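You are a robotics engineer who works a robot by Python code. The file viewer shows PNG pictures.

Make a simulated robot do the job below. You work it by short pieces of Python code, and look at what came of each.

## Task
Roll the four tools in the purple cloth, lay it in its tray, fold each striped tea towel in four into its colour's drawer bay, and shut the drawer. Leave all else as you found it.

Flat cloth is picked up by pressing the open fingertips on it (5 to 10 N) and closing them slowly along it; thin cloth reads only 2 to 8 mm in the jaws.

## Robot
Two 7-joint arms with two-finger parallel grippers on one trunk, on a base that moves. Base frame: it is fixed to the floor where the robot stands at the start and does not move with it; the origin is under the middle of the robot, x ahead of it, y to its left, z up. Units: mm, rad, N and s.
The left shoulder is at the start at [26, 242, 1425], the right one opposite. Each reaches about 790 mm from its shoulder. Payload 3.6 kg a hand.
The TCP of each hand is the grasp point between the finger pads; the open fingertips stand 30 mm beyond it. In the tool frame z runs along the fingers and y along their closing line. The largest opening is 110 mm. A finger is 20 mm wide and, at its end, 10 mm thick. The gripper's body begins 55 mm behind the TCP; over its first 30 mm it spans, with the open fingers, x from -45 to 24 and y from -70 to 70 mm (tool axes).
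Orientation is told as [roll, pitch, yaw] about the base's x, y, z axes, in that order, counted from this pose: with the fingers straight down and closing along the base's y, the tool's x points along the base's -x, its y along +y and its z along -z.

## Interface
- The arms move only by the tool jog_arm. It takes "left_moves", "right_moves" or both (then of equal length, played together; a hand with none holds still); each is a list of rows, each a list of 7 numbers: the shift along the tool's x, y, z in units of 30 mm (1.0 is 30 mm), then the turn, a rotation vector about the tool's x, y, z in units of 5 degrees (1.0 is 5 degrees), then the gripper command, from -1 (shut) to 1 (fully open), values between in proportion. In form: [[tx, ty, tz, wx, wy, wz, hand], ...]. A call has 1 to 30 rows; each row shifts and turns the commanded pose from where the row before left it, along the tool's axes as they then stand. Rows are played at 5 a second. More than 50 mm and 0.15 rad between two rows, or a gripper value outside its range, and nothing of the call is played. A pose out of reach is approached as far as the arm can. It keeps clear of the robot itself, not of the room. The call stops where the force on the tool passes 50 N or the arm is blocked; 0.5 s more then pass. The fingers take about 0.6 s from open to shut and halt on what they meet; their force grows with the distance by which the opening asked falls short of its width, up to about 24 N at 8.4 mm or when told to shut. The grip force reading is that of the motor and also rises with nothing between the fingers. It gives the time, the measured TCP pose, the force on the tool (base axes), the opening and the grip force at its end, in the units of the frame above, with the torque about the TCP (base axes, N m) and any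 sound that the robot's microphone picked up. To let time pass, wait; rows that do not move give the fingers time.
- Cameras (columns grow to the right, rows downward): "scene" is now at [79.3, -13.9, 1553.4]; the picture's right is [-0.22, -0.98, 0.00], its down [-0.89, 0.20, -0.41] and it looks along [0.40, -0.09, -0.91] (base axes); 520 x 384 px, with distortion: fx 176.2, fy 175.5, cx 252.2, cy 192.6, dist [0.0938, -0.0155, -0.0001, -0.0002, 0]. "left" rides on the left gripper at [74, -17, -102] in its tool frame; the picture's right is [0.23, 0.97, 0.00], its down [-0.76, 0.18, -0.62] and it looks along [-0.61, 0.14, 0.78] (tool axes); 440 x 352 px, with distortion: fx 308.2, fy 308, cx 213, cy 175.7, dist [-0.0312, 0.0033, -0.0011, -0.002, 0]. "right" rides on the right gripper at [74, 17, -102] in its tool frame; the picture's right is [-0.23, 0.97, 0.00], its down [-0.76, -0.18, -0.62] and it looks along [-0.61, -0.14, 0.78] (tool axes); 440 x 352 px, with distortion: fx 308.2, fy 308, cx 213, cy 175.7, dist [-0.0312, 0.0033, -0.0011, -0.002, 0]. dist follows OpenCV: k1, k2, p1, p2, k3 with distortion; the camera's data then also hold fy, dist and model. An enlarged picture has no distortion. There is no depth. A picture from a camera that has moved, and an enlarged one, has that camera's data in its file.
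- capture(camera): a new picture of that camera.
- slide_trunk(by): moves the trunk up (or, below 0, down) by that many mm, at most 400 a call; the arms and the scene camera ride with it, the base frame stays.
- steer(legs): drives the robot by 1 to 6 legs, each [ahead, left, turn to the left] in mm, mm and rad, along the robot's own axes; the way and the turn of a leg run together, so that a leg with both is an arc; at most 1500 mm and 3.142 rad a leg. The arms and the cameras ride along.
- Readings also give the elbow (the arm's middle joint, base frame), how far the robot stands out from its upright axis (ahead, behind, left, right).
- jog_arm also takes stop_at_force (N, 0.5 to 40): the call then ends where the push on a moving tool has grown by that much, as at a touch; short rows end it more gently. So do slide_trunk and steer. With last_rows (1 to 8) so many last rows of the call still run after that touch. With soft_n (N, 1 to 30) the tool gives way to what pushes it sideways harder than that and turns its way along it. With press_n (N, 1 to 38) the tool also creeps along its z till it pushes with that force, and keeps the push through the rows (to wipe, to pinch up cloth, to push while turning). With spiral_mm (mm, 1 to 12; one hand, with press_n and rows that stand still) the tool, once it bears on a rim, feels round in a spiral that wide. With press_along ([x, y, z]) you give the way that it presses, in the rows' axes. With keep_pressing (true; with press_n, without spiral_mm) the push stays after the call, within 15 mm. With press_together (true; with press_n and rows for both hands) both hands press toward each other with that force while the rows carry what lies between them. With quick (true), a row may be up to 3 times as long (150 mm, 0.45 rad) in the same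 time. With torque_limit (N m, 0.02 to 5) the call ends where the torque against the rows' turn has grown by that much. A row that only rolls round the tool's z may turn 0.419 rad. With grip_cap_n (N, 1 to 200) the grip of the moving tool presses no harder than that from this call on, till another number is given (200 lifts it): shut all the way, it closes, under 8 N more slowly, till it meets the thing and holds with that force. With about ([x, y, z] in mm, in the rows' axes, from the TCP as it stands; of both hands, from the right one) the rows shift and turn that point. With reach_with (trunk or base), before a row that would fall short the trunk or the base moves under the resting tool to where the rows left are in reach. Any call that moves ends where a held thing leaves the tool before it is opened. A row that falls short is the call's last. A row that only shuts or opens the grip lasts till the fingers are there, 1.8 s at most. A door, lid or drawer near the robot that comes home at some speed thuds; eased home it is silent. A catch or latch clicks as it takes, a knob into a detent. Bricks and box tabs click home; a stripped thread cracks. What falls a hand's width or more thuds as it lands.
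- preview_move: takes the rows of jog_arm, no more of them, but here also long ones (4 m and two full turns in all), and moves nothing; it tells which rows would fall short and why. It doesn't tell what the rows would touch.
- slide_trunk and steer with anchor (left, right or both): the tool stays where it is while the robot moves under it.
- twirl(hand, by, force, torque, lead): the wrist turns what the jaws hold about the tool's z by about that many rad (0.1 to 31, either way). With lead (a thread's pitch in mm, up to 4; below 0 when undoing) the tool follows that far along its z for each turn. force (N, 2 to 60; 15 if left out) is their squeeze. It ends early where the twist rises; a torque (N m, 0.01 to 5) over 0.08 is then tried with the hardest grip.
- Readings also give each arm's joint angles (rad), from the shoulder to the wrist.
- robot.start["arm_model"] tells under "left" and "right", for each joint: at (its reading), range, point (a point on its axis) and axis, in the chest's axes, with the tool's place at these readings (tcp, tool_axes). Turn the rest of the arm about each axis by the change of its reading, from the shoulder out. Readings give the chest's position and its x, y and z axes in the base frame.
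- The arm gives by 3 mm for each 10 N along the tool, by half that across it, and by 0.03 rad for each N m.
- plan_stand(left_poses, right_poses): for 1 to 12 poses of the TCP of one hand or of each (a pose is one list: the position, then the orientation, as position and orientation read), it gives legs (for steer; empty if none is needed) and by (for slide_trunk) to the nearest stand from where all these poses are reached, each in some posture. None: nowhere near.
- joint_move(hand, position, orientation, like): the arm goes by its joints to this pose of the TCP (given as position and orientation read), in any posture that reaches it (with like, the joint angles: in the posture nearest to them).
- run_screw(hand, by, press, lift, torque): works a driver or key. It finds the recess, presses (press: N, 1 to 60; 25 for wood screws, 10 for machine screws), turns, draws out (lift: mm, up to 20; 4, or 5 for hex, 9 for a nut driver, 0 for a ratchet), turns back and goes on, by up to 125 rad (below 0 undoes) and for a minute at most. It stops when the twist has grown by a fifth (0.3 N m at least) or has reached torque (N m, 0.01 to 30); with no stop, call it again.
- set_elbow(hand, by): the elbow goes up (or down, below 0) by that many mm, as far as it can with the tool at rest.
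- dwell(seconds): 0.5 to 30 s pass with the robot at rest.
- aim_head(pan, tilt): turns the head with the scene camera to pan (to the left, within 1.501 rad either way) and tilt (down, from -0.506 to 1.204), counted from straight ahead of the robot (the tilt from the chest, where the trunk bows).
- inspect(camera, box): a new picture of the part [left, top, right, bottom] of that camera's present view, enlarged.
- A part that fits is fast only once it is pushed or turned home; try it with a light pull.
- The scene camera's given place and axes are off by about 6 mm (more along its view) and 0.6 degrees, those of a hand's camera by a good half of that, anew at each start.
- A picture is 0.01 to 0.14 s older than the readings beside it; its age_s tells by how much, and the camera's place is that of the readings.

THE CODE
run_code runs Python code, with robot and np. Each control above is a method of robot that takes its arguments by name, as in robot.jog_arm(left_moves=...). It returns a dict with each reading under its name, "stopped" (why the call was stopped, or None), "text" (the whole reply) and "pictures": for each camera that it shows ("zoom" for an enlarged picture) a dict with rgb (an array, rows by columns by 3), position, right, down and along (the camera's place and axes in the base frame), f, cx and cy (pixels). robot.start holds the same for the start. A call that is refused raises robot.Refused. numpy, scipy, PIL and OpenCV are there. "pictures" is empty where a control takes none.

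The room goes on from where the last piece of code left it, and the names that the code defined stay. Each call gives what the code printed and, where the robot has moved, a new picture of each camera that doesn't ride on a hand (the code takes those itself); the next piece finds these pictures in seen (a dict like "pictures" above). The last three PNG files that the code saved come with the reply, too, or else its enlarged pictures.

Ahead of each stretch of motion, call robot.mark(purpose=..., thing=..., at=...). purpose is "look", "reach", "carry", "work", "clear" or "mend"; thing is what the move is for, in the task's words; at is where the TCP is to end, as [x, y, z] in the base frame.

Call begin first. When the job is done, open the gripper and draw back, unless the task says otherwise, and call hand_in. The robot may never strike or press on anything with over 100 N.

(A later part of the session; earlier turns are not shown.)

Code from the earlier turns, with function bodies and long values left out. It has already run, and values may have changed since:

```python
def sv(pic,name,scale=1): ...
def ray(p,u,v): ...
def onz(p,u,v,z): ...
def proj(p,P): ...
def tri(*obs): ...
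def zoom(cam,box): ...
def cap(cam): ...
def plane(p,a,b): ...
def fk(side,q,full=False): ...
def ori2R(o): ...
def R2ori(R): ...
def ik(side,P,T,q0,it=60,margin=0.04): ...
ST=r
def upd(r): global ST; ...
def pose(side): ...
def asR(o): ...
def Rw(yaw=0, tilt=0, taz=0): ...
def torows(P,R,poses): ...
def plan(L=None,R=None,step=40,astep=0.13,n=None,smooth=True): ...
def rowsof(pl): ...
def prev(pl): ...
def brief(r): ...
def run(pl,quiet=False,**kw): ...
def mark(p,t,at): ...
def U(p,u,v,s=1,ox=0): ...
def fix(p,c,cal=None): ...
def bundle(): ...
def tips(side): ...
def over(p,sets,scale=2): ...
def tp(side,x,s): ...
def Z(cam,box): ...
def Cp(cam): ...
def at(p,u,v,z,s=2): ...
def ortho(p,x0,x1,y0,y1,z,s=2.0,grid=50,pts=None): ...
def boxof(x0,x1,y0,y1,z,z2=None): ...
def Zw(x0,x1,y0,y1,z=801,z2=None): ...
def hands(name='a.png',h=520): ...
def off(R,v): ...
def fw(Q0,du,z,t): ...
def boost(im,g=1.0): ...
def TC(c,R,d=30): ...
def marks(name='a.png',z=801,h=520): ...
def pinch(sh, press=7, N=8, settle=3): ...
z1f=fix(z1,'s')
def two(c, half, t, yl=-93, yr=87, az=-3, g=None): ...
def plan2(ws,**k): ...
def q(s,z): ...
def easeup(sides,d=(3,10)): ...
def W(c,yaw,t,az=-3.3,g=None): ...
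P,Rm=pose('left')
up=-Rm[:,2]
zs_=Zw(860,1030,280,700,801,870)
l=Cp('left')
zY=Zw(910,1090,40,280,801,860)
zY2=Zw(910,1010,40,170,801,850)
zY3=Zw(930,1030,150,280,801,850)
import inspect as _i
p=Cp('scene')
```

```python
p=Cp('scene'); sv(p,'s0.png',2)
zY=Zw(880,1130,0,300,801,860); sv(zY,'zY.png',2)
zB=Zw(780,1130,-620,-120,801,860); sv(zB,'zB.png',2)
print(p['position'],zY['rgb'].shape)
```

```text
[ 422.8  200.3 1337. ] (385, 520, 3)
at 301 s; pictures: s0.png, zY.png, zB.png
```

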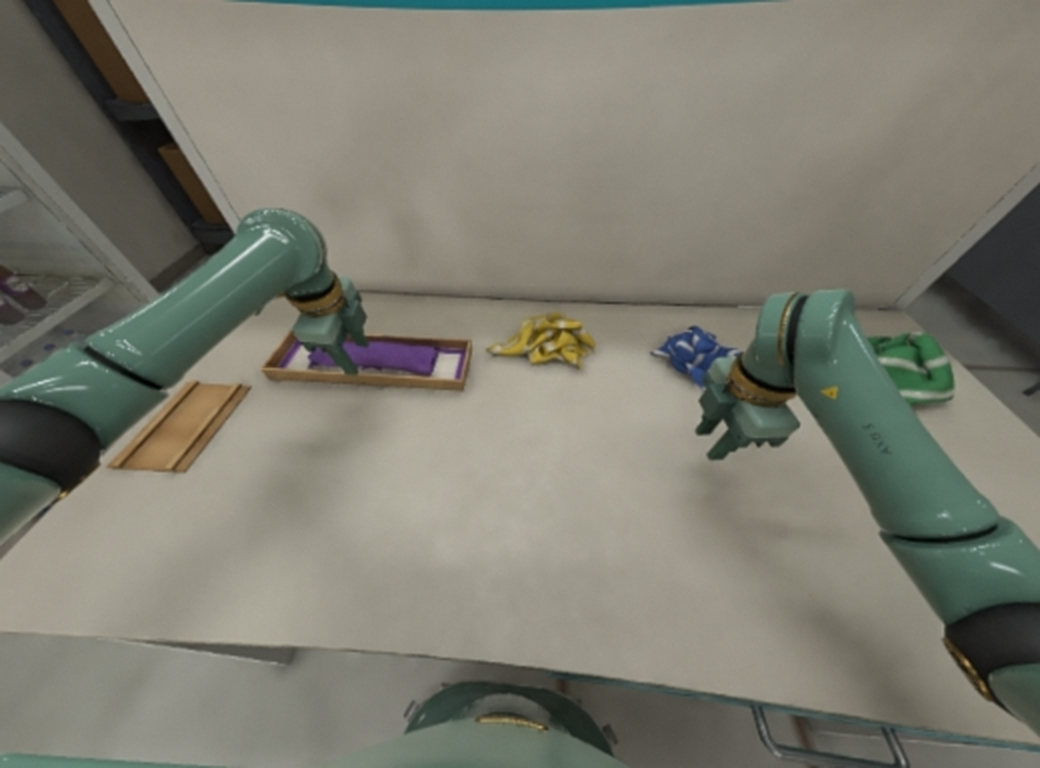

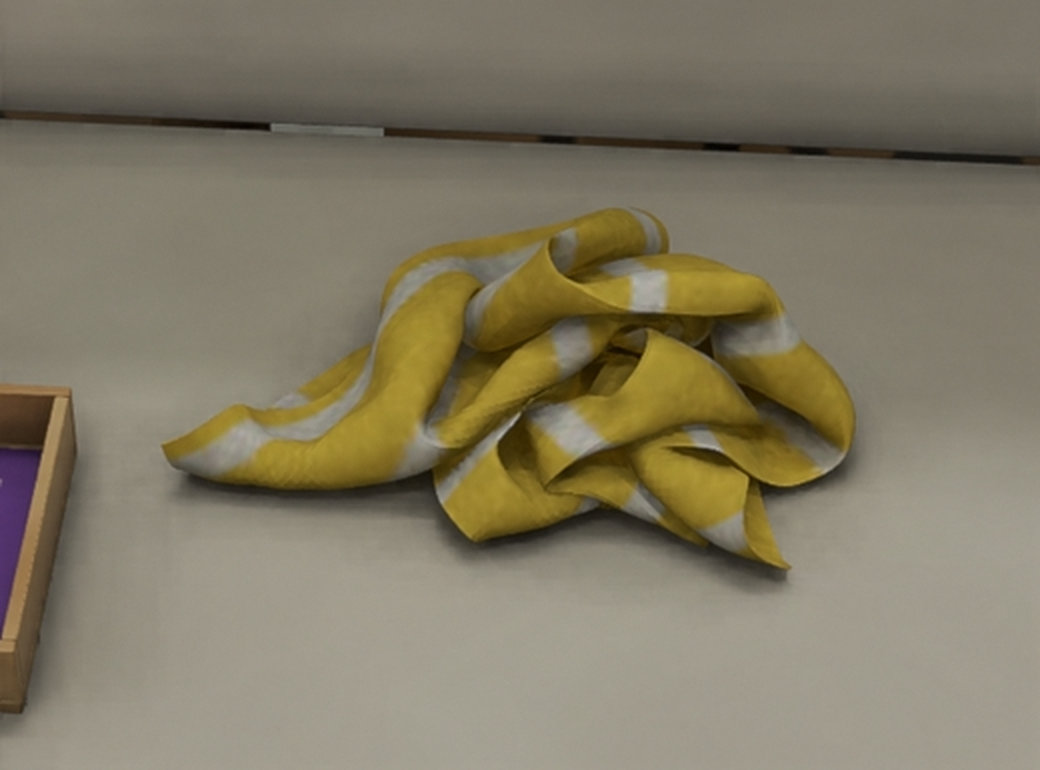

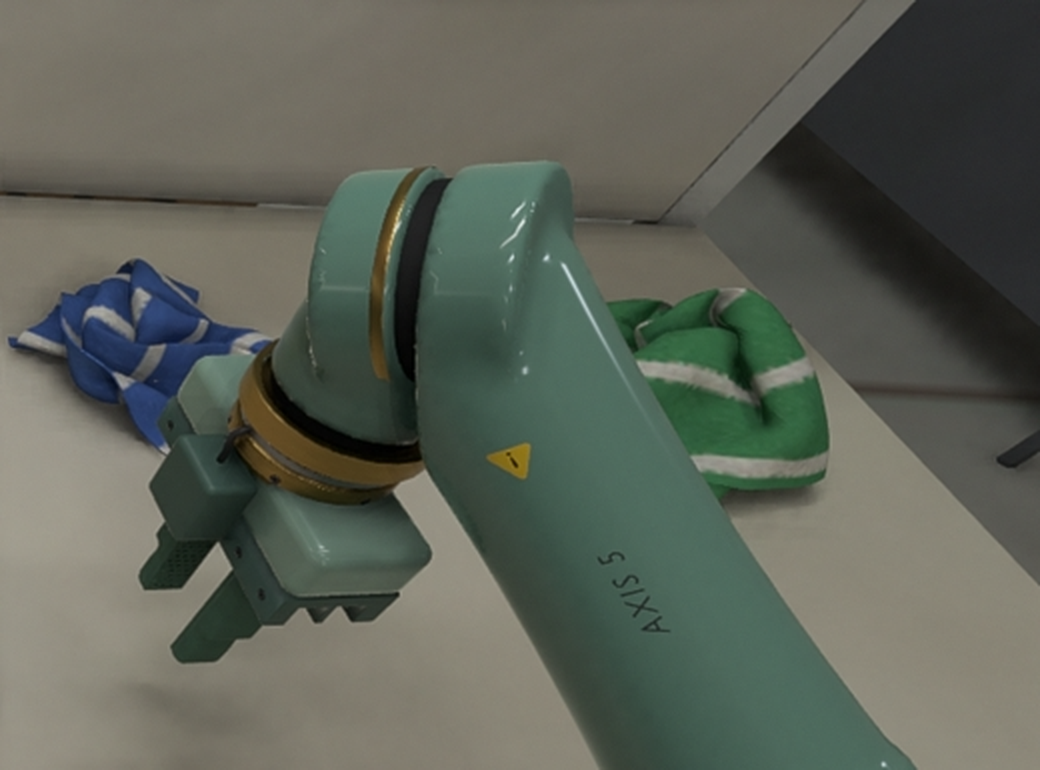

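```python
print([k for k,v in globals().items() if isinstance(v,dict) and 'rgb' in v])
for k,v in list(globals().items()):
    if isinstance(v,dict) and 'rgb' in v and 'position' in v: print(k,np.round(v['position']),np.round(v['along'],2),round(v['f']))
sv(z1f,'a.png',2)
zA=Zw(930,1040,170,290,801,840); sv(zA,'b.png',2)
zC=Zw(900,1020,20,170,801,840); sv(zC,'c.png',2)
```

```text
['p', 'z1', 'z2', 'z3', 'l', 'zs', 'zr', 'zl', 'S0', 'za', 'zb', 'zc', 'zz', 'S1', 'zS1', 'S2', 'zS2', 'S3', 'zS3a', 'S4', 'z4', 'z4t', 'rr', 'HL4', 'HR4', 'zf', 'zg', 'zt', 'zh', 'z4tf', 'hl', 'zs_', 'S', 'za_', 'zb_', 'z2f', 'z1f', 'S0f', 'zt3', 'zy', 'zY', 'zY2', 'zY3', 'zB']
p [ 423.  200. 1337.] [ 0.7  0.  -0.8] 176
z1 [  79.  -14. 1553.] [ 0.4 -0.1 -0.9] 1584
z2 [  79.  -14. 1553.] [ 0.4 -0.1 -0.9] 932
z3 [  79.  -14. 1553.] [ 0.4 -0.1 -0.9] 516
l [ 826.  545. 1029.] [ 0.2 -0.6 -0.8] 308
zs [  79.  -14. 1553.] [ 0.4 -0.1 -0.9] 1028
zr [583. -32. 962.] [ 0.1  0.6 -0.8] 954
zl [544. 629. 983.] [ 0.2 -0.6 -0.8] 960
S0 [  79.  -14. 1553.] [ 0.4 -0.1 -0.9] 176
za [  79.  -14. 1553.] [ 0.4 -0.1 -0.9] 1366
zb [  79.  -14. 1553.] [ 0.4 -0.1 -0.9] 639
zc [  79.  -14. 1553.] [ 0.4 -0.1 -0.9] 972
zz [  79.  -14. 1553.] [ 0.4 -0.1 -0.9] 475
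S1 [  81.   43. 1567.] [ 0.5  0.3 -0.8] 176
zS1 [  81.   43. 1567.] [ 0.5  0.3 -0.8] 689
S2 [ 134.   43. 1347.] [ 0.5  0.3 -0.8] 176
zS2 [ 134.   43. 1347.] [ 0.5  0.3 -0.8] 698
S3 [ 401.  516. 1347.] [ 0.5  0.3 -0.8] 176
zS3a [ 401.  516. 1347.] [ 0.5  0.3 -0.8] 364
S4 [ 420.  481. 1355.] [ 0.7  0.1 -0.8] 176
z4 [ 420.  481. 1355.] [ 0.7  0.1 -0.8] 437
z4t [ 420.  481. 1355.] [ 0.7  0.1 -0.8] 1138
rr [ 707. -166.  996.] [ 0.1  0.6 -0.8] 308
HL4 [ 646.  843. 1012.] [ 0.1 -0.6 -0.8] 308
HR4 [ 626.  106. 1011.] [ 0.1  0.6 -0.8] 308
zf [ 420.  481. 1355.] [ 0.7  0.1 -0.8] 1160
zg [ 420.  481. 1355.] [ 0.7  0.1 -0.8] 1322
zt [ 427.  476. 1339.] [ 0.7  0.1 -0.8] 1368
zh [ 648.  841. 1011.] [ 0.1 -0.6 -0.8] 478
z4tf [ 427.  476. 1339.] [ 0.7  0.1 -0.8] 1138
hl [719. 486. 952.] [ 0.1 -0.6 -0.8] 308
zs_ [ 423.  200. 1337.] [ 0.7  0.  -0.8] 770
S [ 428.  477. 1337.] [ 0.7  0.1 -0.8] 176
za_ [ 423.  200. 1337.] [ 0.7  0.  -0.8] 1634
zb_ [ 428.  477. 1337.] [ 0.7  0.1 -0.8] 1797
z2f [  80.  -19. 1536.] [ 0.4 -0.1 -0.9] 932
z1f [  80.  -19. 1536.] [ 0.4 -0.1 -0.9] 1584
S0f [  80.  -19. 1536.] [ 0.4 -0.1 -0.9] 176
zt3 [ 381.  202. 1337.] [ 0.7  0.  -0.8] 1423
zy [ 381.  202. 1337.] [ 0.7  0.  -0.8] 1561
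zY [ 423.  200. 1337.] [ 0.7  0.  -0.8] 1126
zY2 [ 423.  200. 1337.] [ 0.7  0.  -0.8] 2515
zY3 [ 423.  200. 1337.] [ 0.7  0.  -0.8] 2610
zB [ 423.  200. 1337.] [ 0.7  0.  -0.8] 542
at 301 s; pictures: a.png, b.png, c.png
```

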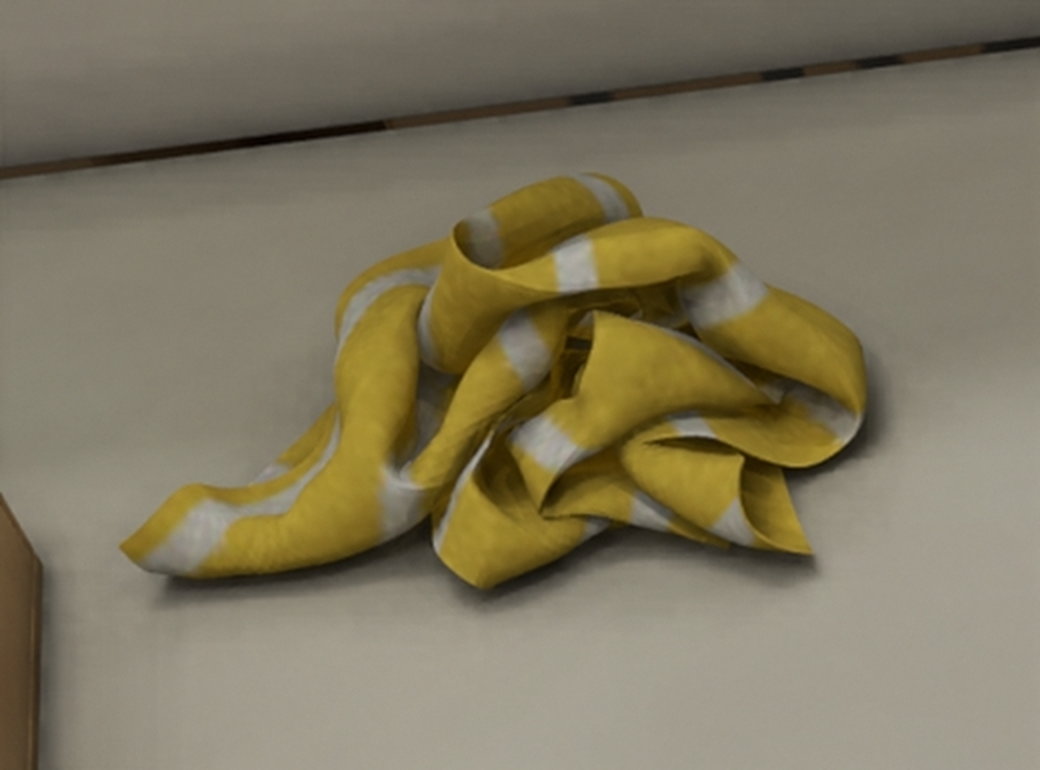

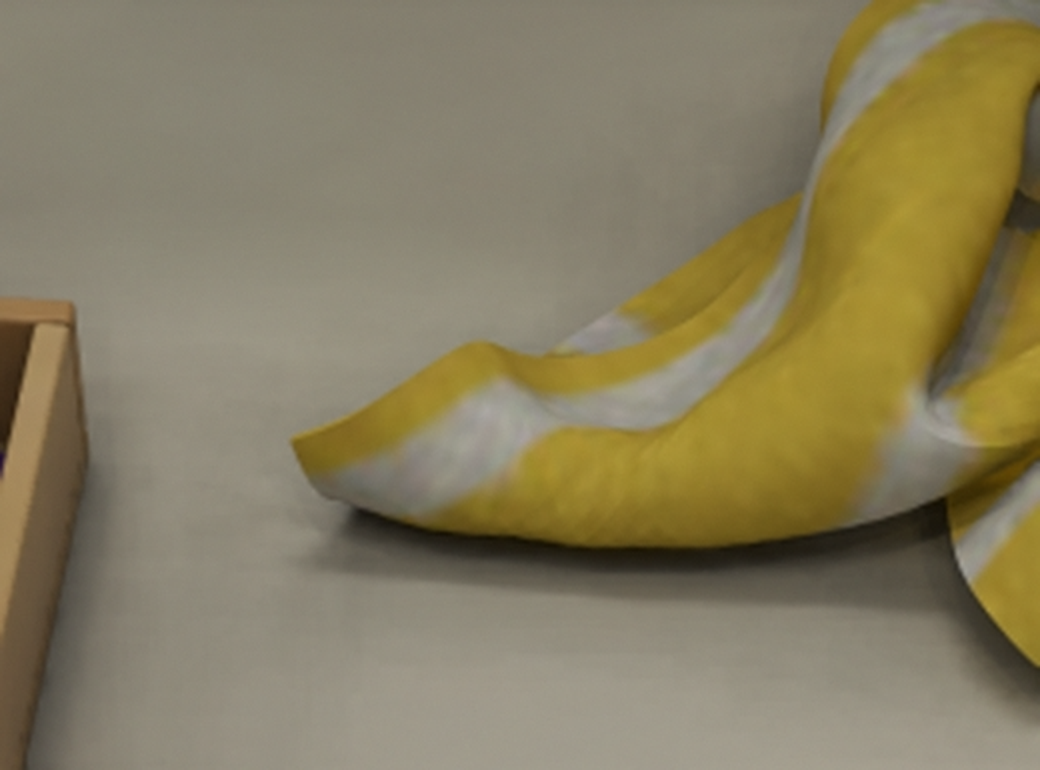

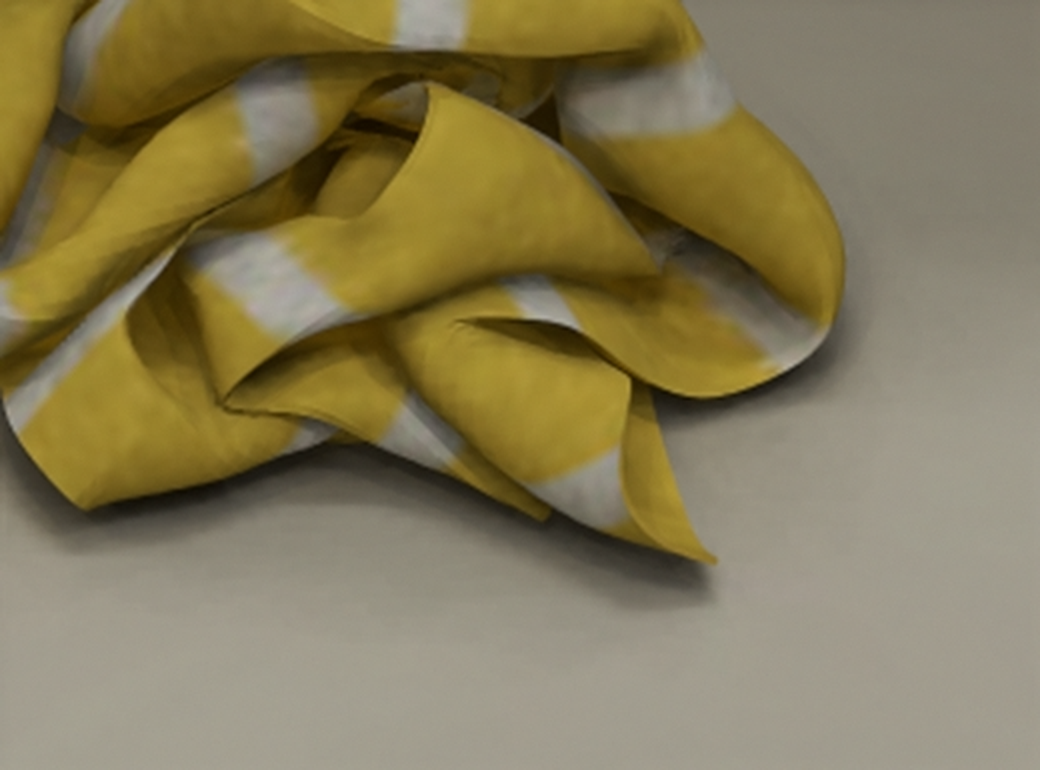

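```python
for nm,a_,b_ in [('A',U(z1f,120,547,2),U(zA,291,441,2)),('A2',U(z1f,192,485,2),U(zA,485,342,2)),('B',U(z1f,812,554,2),U(zC,716,563,2)),('B2',U(z1f,743,456,2),U(zC,629,377,2)),('C',U(z1f,730,547,2),U(zC,548,518,2)),('D',U(z1f,484,588,2),U(zC,88,509,2)),('top',U(z1f,594,311,2),U(zC,430,84,2))]:
    print(nm,tri(a_,b_))
for zz_ in (801,810,820): print(zz_,at(zA,291,441,zz_),at(zC,716,563,zz_),at(zC,548,518,zz_))
print('shadow',at(zA,305,558,800),at(zC,712,598,800))
for t_ in (25,35,45):
    pl=plan(L=[W((985,250,880),-93,t_,-3,40),W((988,248,812),-93,t_,-3,40)],R=[W((925,60,880),87,t_,-3,40),W((932,65,812),87,t_,-3,40)])
    print(t_,prev(pl))
```

```text
A (array([977.6, 264.3, 814. ]), [0.2, 0.2])
A2 (array([987.4, 237.6, 823.8]), [0.5, 0.5])
B (array([934.7,  56.1, 804.1]), [0.4, 0.4])
B2 (array([960.2,  70. , 821.8]), [0.1, 0.1])
C (array([948.4,  81.5, 800.1]), [0.2, 0.2])
D (array([943.9, 157.9, 804.7]), [0.2, 0.2])
top (array([996.8, 103.3, 851.7]), [0.2, 0.2])
801 [991.7 265.9 801. ] [938.3  55.1 801. ] [947.8  81.6 801. ]
810 [982.1 264.8 810. ] [929.6  57.5 810. ] [939.   83.6 810. ]
820 [971.5 263.5 820. ] [920.   60.2 820. ] [929.2  85.8 820. ]
shadow [968.9 262.4 800. ] [931.3  56.3 800. ]
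25 (9, 'left hand would fall short: row 8, 9 (row 8: the arm is stretched; short by 4.0 mm and 0.0 rad; the last pose is in reach with the trunk moved by -100.0 mm; with reach_with the robot looks for a place from which the rows are in reach)')
35 (9, 'every row is in reach')
45 (9, 'every row is in reach')
at 301 s; pictures: scene
```

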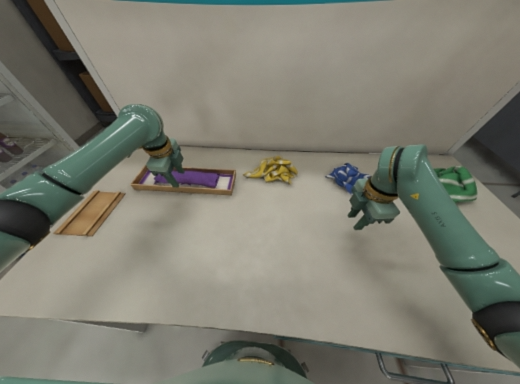

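```python
RA=Rw(-97,33,-7); cA=np.array([980,253,814.])
RB=Rw(35,25,35); cB=np.array([946,62,805.5])
def back(c,R,d): return np.array(c,float)-R[:,2]*d
pl=plan(L=[W((925,300,895),-96,25,-7,36),(TC(back(cA,RA,45),RA),RA,30)],R=[W((860,5,875),55,18,35,28),(TC(back(cB,RB,45),RB),RB,26)])
print(prev(pl))
print(prev(plan(L=[(TC(back(cA,RA,45),RA),RA,30),(TC(cA-[0,0,7],RA),RA,30)],R=[(TC(back(cB,RB,45),RB),RB,26),(TC(cB,RB),RB,26)])))
```

```text
(9, 'every row is in reach')
(11, 'every row is in reach')
at 301 s; pictures: scene
```

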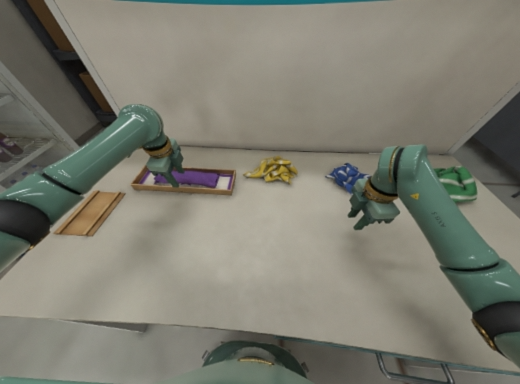

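```python
mark('reach','yellow striped tea towel',TC(cA,RA))
r=run(pl)
def tipsat(c,R,o):
    return [np.array(c,float)+R@np.array([x,s*(o/2+t),0]) for s in(-1,1) for t in (0,10) for x in (-10,10)]
def zoomat(cam,P,rad=70):
    p=Cp(cam);u,v=proj(p,[P])[0];d=np.linalg.norm(np.array(P)-p['position']);H,Wd=p['rgb'].shape[:2]
    hw=min(rad*p['f']/d,Wd/2);hh=hw*H/Wd
    u=np.clip(u,hw,Wd-hw);v=np.clip(v,hh,H-hh)
    return Z(cam,[int(u-hw),int(v-hh),int(u+hw),int(v+hh)])
hA=zoomat('left',cA,90);hB=zoomat('right',cB,90)
over(hA,[(hA,tipsat(cA,RA,30),'red'),(hA,[[977.6,264.3,814],[987.4,237.6,823.8]],'blue')]).save('a.png')
over(hB,[(hB,tipsat(cB,RB,26),'red'),(hB,[[934.7,56.1,804.1],[960.2,70,821.8],[948.4,81.5,800.1]],'blue')]).save('b.png')
```

```text
left [938.5 257.3 874. ] [ 32.8  -0.2 -96.9] F [-0.6 -0.6  0.6] open 29.4 gf 0.1 elb [ 608.6  447.7 1042.8] q [1.11, 0.14, -1.0, 1.02, 0.87, -1.35, -0.49]
right [919.2  42.  872.3] [  0.  -25.   35.2] F [-0.1  0.   0.1] open 25.9 gf 0.1 elb [ 565.8   22.1 1025. ] q [0.98, -0.27, 0.31, 0.94, 2.51, 1.69, 1.89]
t 303.5 stopped None ["left joints allow a turn about the tool's z of: [2.618, -4.189]", "right joints allow a turn about the tool's z of: [1.222, -5.061]"] chest [308.1, 202.5, 1205.6]
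at 304 s; pictures: scene, a.png, b.png
```

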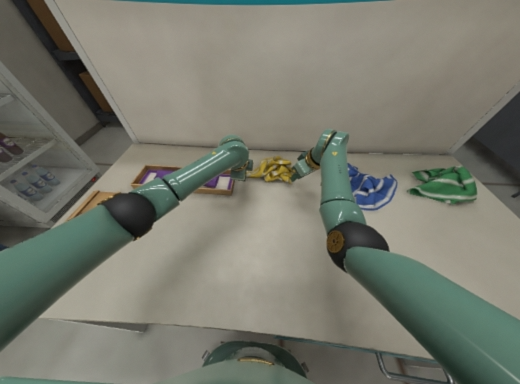

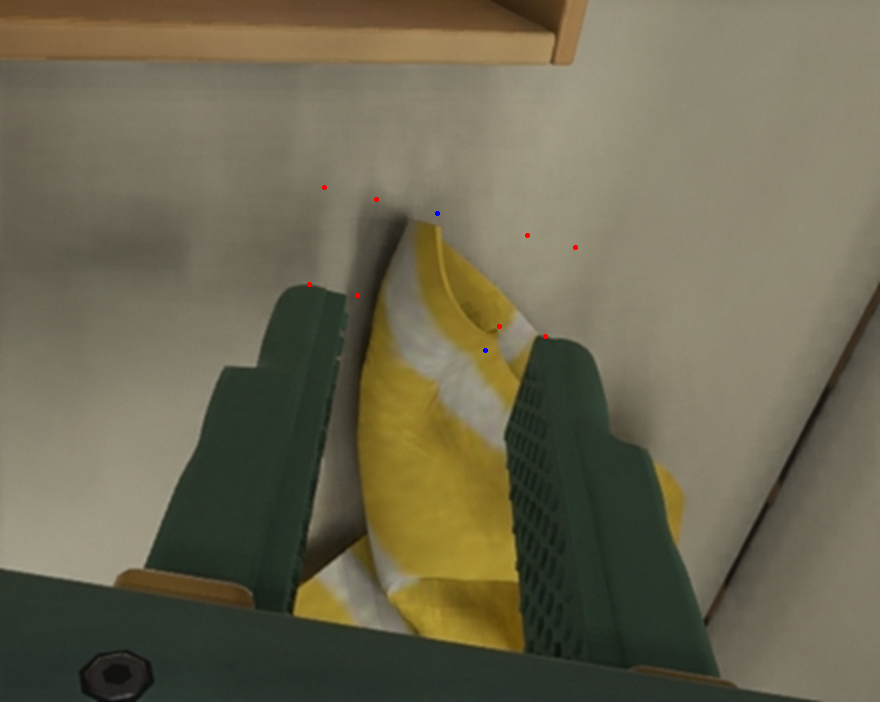

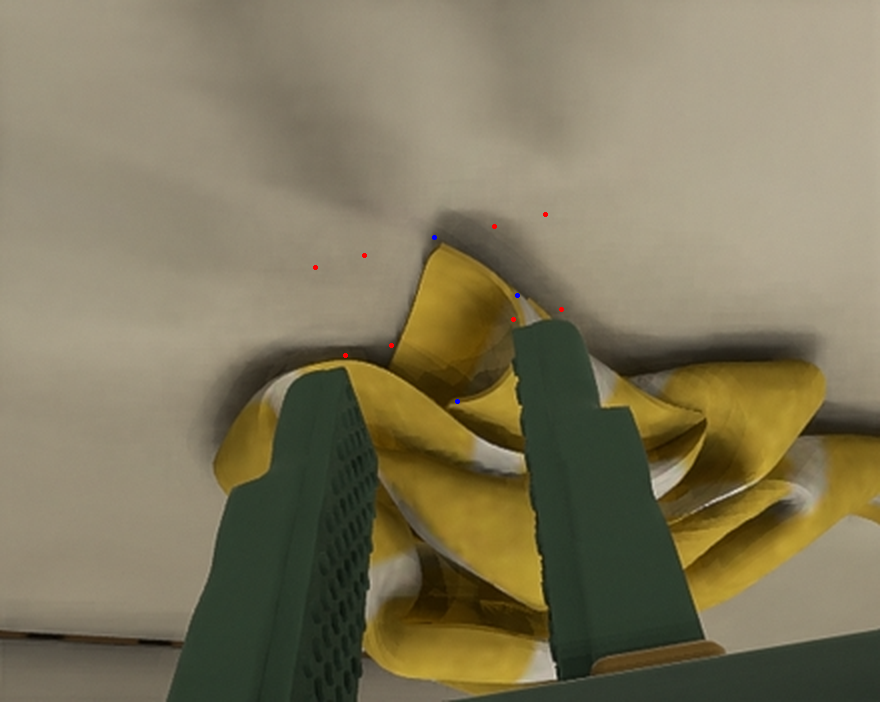

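```python
cA=np.array([979,251,814.]); cB2=cB+RB[:,1]*2.5+np.array([1.5,1,0])
pl=plan(L=[(TC(cA,RA),RA,29),(TC(cA-[0,0,6.5],RA),RA,0)],R=[(TC(cB2,RB),RB,29),(TC(cB2,RB),RB,0)],step=15,n=[4,5],smooth=False)
r=run(pl)
l,rr=hands('a.png',704)
```

```text
left [963.7 253.5 831.4] [ 33.   -0.1 -97. ] F [-0.1  0.6 -0.5] open 1.9 gf 24.0 elb [ 614.   403.5 1054.6] q [1.16, 0.0, -1.03, 0.64, 0.82, -1.07, -0.69]
right [937.8  58.1 833.7] [  0.2 -24.9  34.6] F [-0.4  0.  -0.4] open 0.0 gf 18.6 elb [ 584.3   16.  1048.8] q [1.08, -0.26, 0.4, 0.62, 2.56, 1.39, 2.02]
t 305.7 stopped None ["left joints allow a turn about the tool's z of: [2.443, -4.014]", "right joints allow a turn about the tool's z of: [1.047, -5.061]"] chest [308.4, 202.4, 1205.5]
at 306 s; pictures: scene, a.png
```

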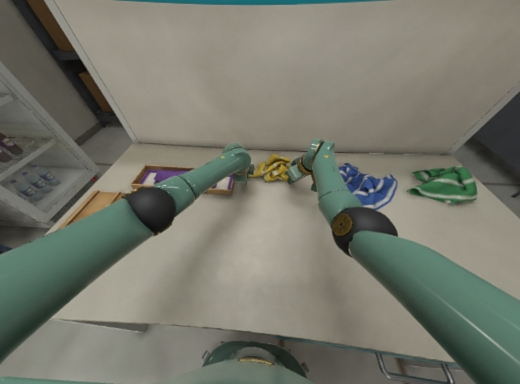

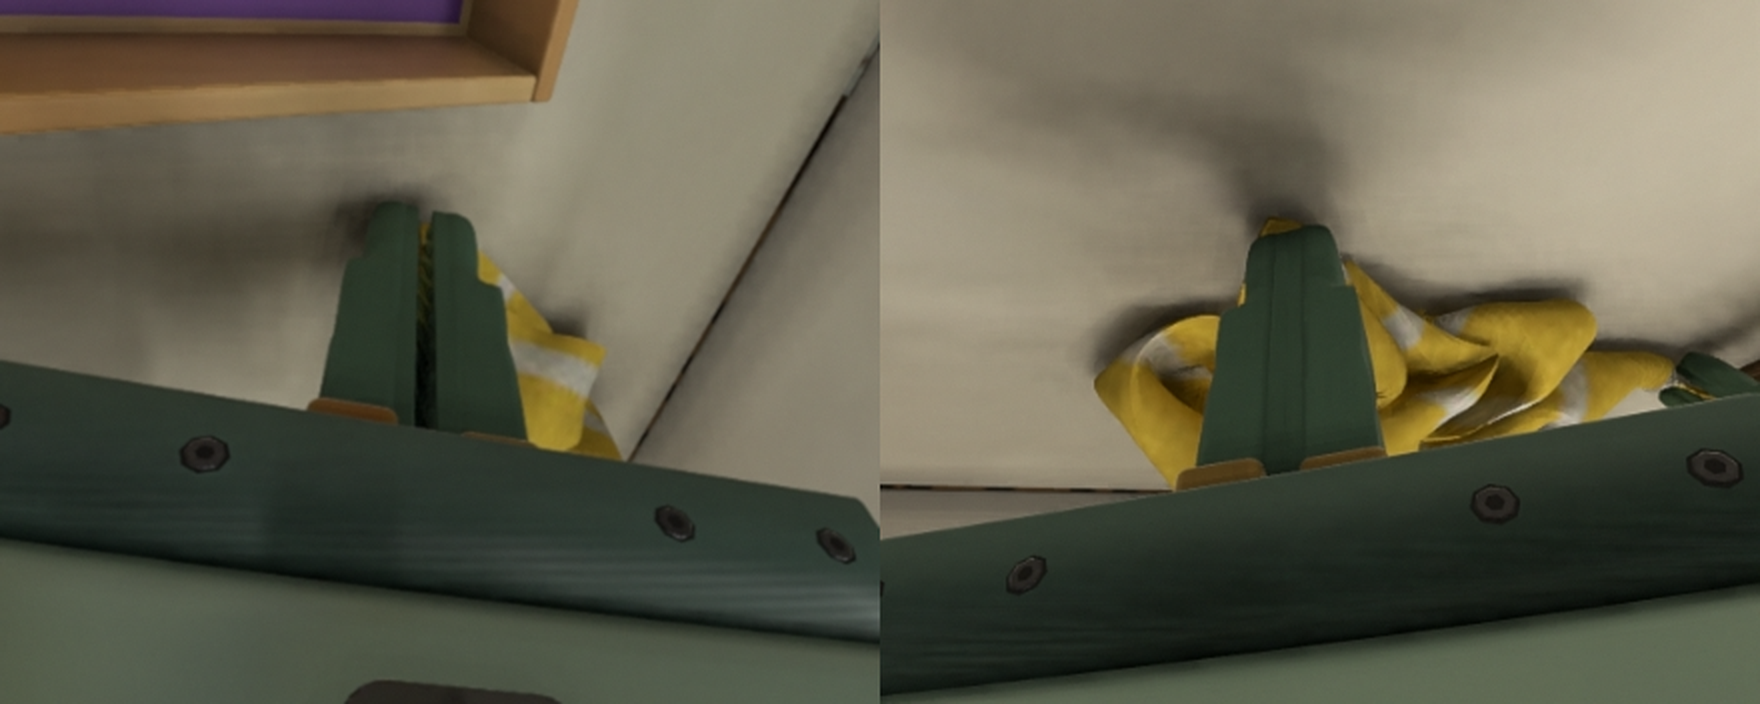

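```python
pl=plan(L=[W((965,240,880),-96,35,-5,0),W((860,200,1060),-94,45,-3,0),W((780,190,1210),-93,58,-3,0)],
        R=[W((900,25,860),45,25,25,15),W((790,-20,900),70,35,8,36),W((720,-10,915),87,42,-3,40)],step=40)
print(prev(pl))
```

```text
(14, 'every row is in reach')
at 306 s; pictures: scene
```

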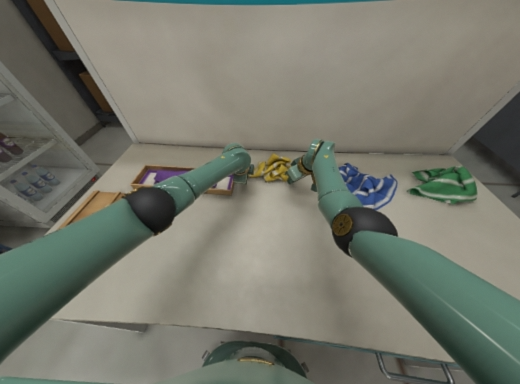

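```python
mark('work','yellow striped tea towel (lift by a corner to shake it out)',pl['left'][-1][0])
r=run(pl)
zs=Zw(680,900,20,360,801,1220); sv(zs,'a.png',2)
l,rr=hands('b.png',704)
```

```text
left [ 763.   190.3 1217.2] [ 57.5   0.1 -93.2] F [ 0.1  0.5 -0.4] open 1.9 gf 24.1 elb [ 566.8  294.4 1047. ] q [1.03, -0.41, -0.54, 1.99, 0.85, -2.87, 0.04]
right [698.8  -8.8 937.2] [-42.3   0.3  87.3] F [ 0.  -0.2 -0.2] open 40.1 gf 0.2 elb [354.9 -45.7 890.5] q [0.16, 0.03, -0.22, 2.36, 2.34, 2.03, 1.06]
t 309.4 stopped None ['left hand out of reach, approached as far as the arm can: row 14 (row 14: joint 2, 6 at its end (1 is at the shoulder); short by 13.0 mm and 0.0 rad)', "left joints allow a turn about the tool's z of: [2.967, -2.967]", "right joints allow a turn about the tool's z of: [0.175, -5.236]"] chest [310.0, 201.5, 1205.7]
at 311 s; pictures: scene, a.png, b.png
```

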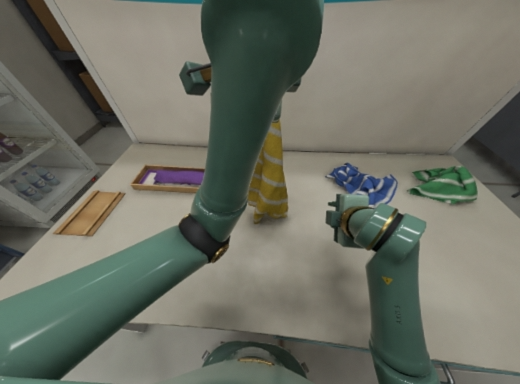

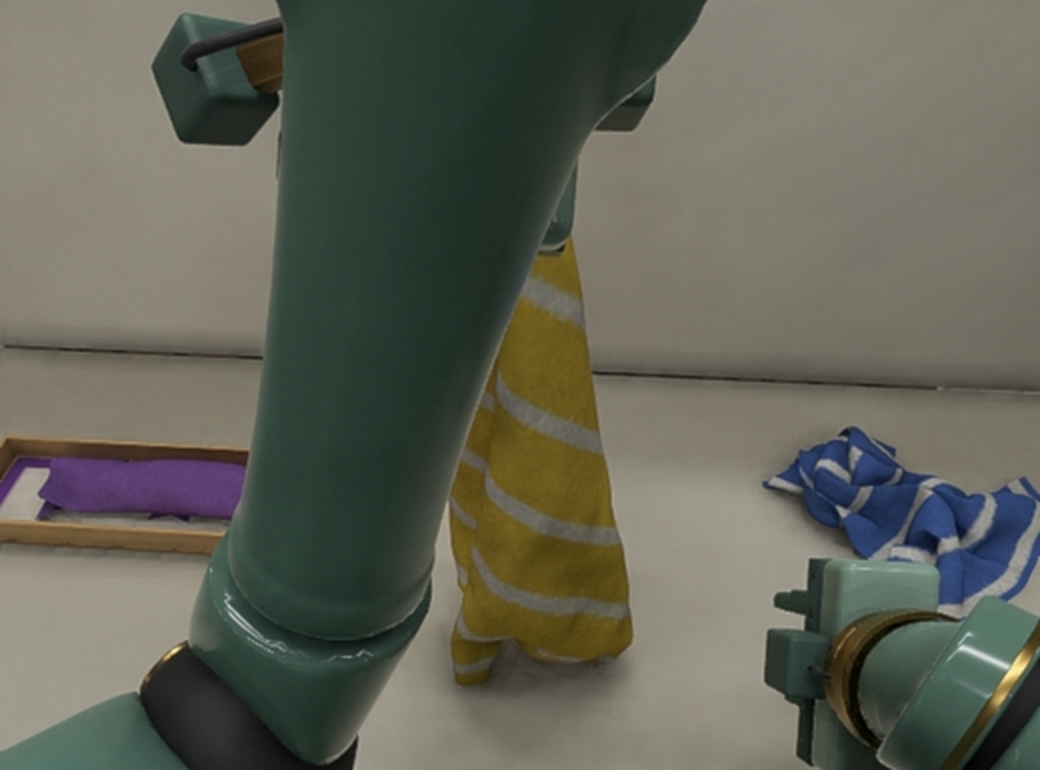

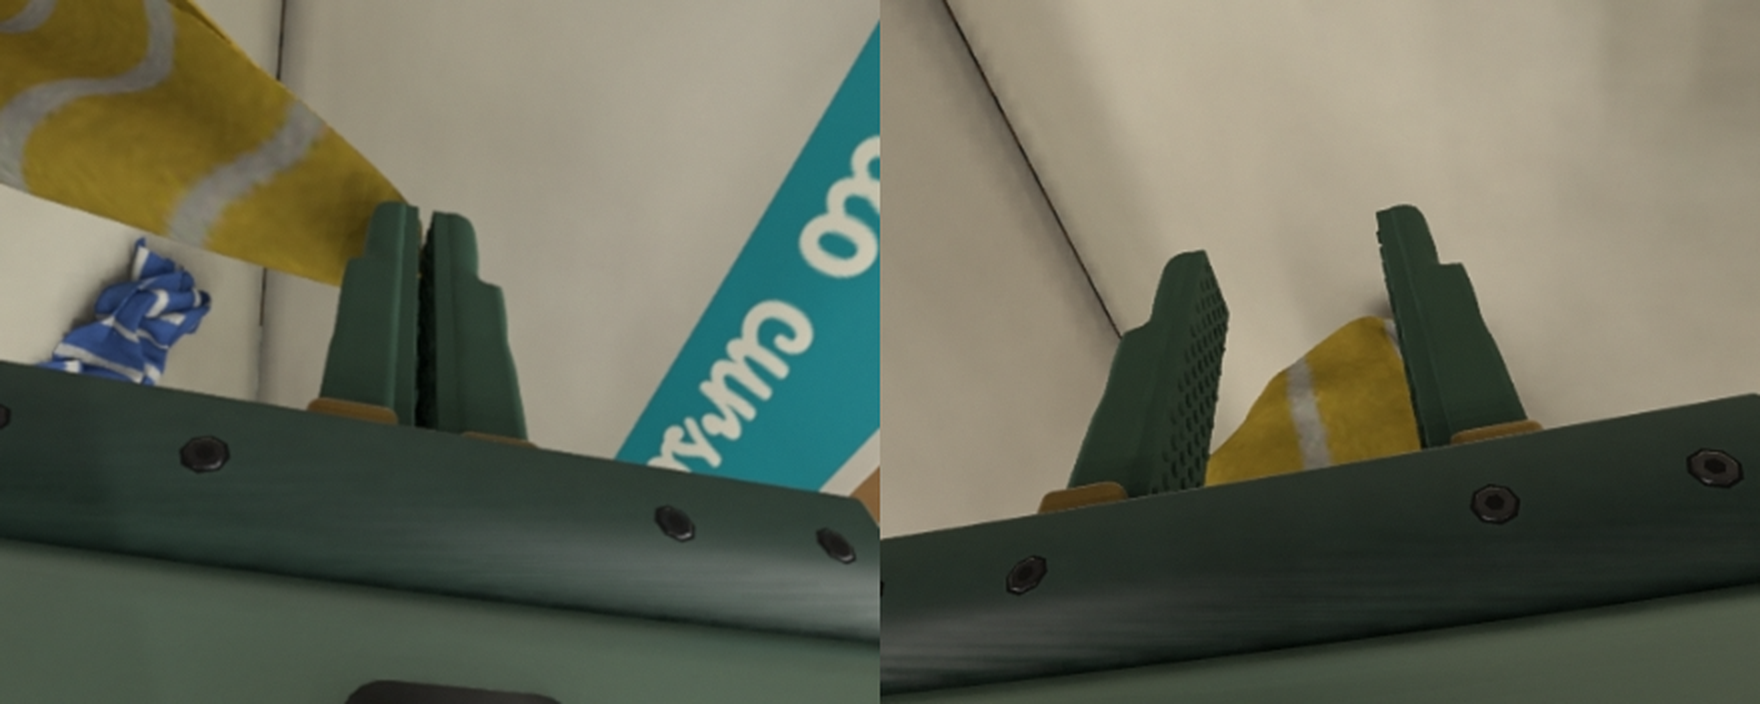

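```python
def onx(p,u,v,x,s=2):
    o,d=ray(*U(p,u,v,s));return o+d*(x-o[0])/d[0]
for u,v in [(570,315),(598,440),(617,535),(628,610),(632,645),(470,682),(560,662)]: print((u,v),onx(zs,u,v,790),at(zs,u,v,802))
zs2=Zw(760,900,90,290,801,930); sv(zs2,'a.png',2)
zr=Z('right',[130,130,300,266]); sv(zr,'b.png',2)
zl=Z('left',[0,0,220,176]); sv(zl,'c.png',2)
```

```text
(570, 315) [ 790.   151.3 1110.3] [1290.2   84.7  802. ]
(598, 440) [ 790.   124.4 1023.1] [1049.   71.  802.]
(617, 535) [790.   99.1 935.7] [912.5  65.4 802. ]
(628, 610) [790.   76.8 847.5] [824.2  65.3 802. ]
(632, 645) [790.   65.3 798.5] [787.6  66.2 802. ]
(470, 682) [790.  201.7 732.5] [747.8 201.5 802. ]
(560, 662) [790.  123.2 769.6] [769.  127.6 802. ]
at 315 s; pictures: a.png, b.png, c.png
```

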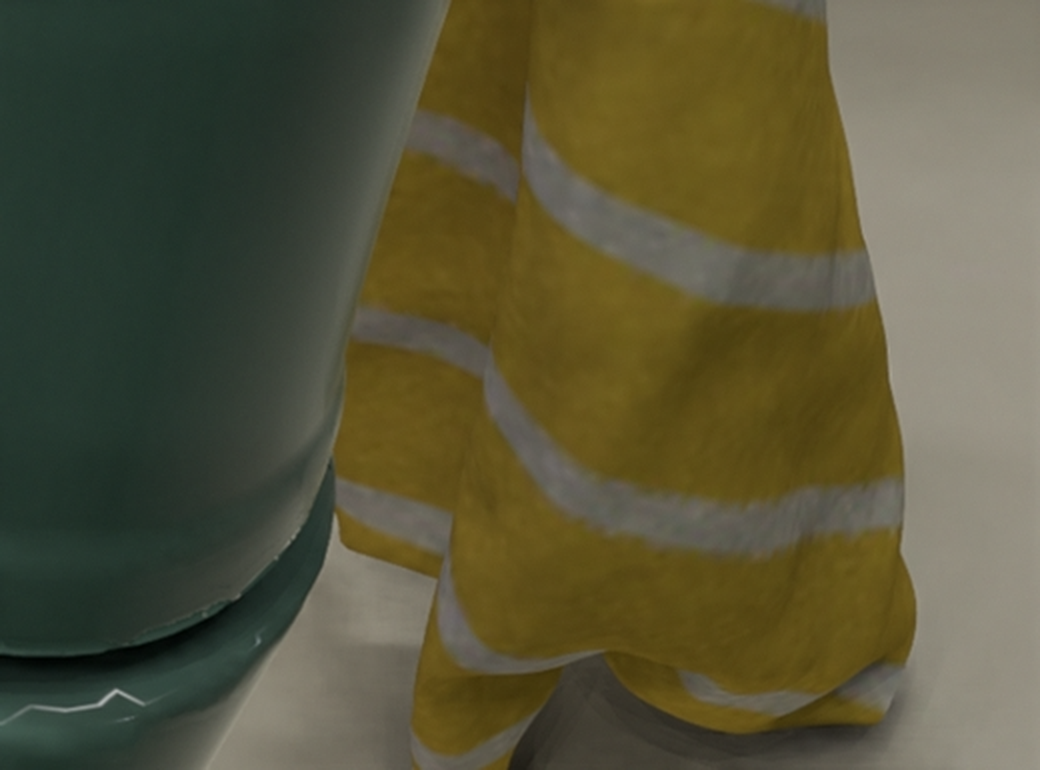

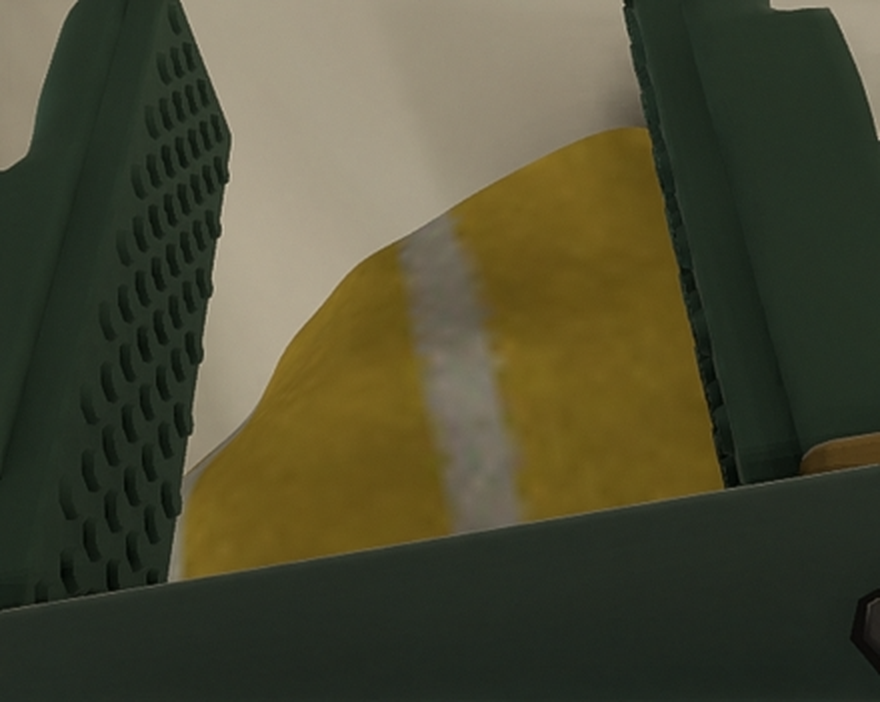

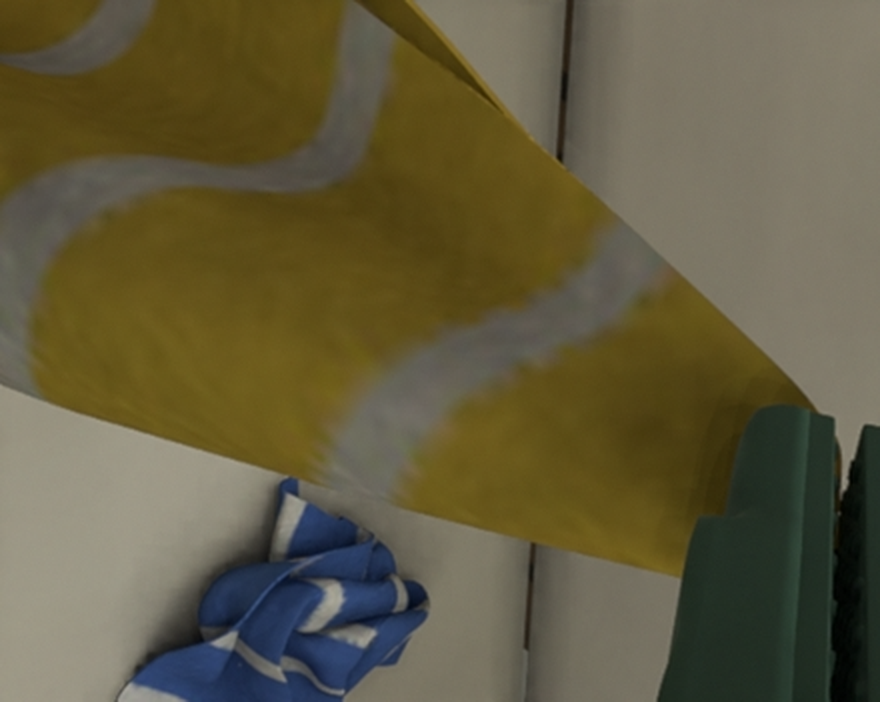

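```python
for x_ in (770,800,830):
    print(x_,[np.round(onx(zs2,u,v,x_)[1:]) for u,v in [(410,130),(355,320),(338,495),(340,545)]])
Pl,Rl=pose('left');print(Pl+Rl[:,2]*30)
# cross hem seen by the left camera: stripes 2,3
for u,v in [(640,245),(370,15)]:
    o,d=ray(*U(zl,u,v,2));print([np.round(o+d*(y_-o[1])/d[1]) for y_ in (195,205,215)])
zb1=Zw(790,1120,-400,-80,801,860); sv(zb1,'a.png',2)
zg1=Zw(820,1100,-640,-340,801,860); sv(zg1,'b.png',2)
```

```text
770 [array([ 212., 1010.]), array([224., 954.]), array([230., 893.]), array([230., 874.])]
800 [array([214., 981.]), array([227., 921.]), array([232., 855.]), array([232., 834.])]
830 [array([215., 953.]), array([229., 888.]), array([235., 817.]), array([235., 794.])]
[ 788.3  188.9 1201.1]
[array([ 812.,  195., 1148.]), array([ 793.,  205., 1164.]), array([ 773.,  215., 1179.])]
[array([ 849.,  195., 1049.]), array([ 824.,  205., 1078.]), array([ 800.,  215., 1108.])]
at 317 s; pictures: a.png, b.png
```

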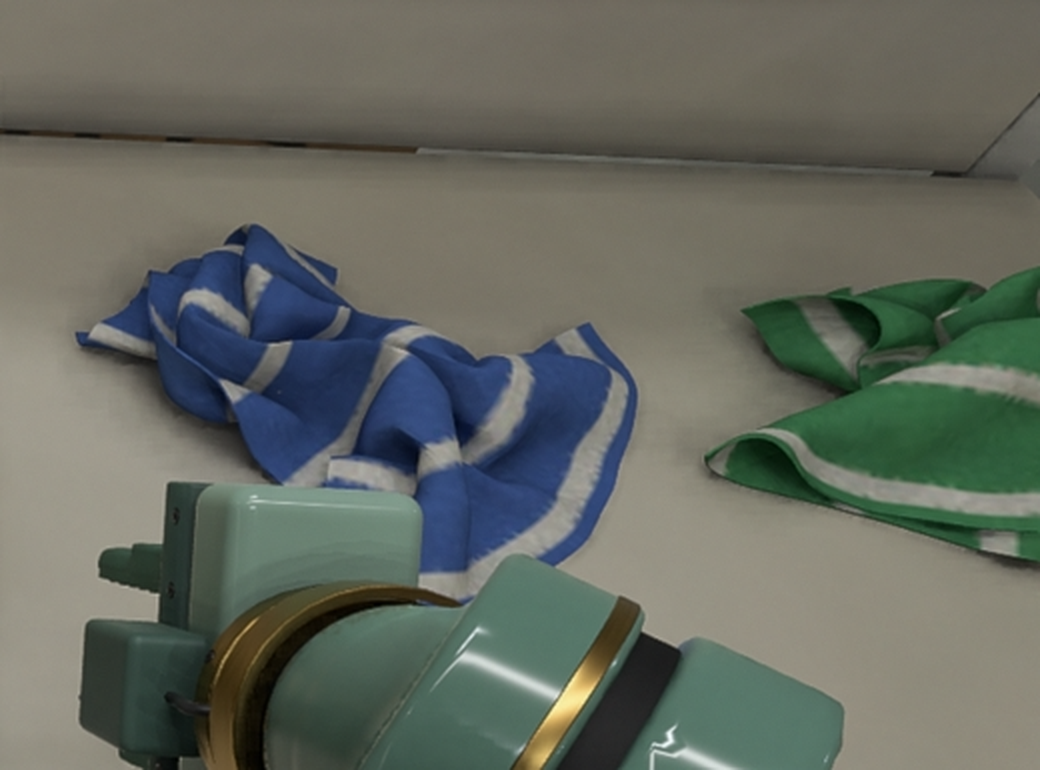

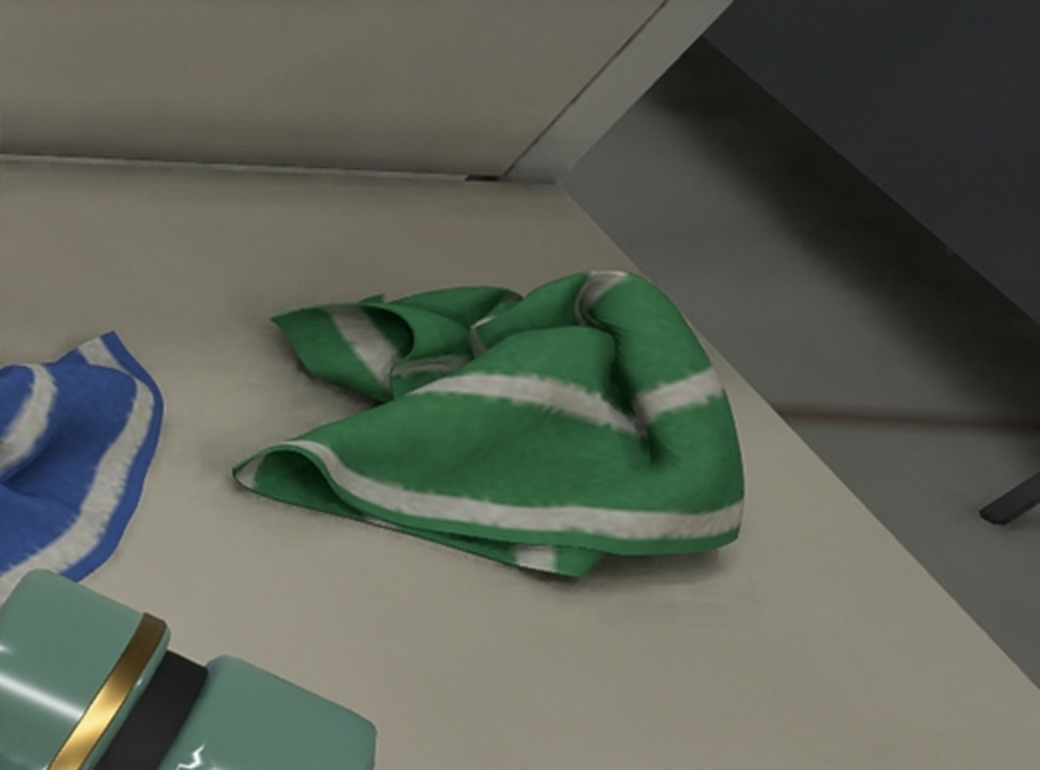

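```python
pl=plan(L=[W((775,260,1212),-130,58,-40,0),W((760,310,1220),-168,60,-78,0)],
        R=[W((725,30,925),80,42,30,40),W((735,100,935),72,52,66,40)],step=25,astep=0.1)
print(prev(pl))
```

```text
(14, "left hand would fall short: row 4, 5, 6, 7, 8 (row 4: joint 2, 6 at its end (1 is at the shoulder); short by 13.0 mm and 0.087 rad; another posture of the arm reaches the last pose; with reach_with the robot looks for a place from which the rows are in reach)\nright hand would fall short: row 14 (row 14: the arm would meet the robot's body; short by 8.0 mm and 0.07 rad; another posture of the arm reaches the last pose; with reach_with the robot looks for a place from which the rows are in reach)")
at 317 s; pictures: scene
```

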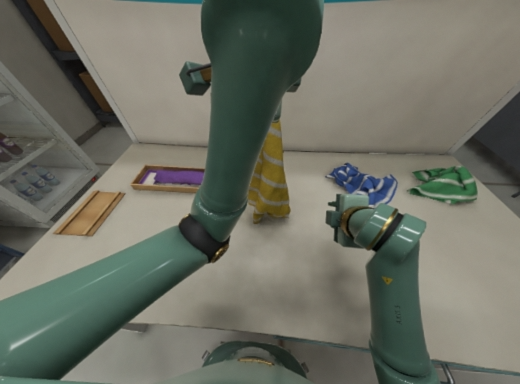

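```python
for Lw in ([W((790,260,1205),-125,72,-35,0),W((770,310,1215),-165,76,-75,0)],[W((800,260,1200),-120,68,-30,0),W((790,300,1210),-160,70,-70,0)]):
    print(prev(plan(L=Lw,step=25,astep=0.1)))
for Rr in ([W((735,40,925),70,46,20,40),W((740,110,935),50,55,50,40)],[W((735,40,925),80,42,25,40),W((745,110,935),65,45,55,40)],[W((735,40,925),90,48,20,40),W((745,110,935),100,58,45,40)]):
    print(prev(plan(R=Rr,step=25,astep=0.1)))
```

```text
(15, 'every row is in reach')
(13, 'every row is in reach')
(13, "right hand would fall short: row 11, 12, 13 (row 11: the arm would meet the robot's body; short by 9.0 mm and 0.105 rad; another posture of the arm reaches the last pose; with reach_with the robot looks for a place from which the rows are in reach)")
(11, 'every row is in reach')
(8, "right hand would fall short: row 6, 7, 8 (row 6: the arm would meet the robot's body; short by 10.0 mm and 0.052 rad; another posture of the arm reaches the last pose; with reach_with the robot looks for a place from which the rows are in reach)")
at 317 s; pictures: scene
```

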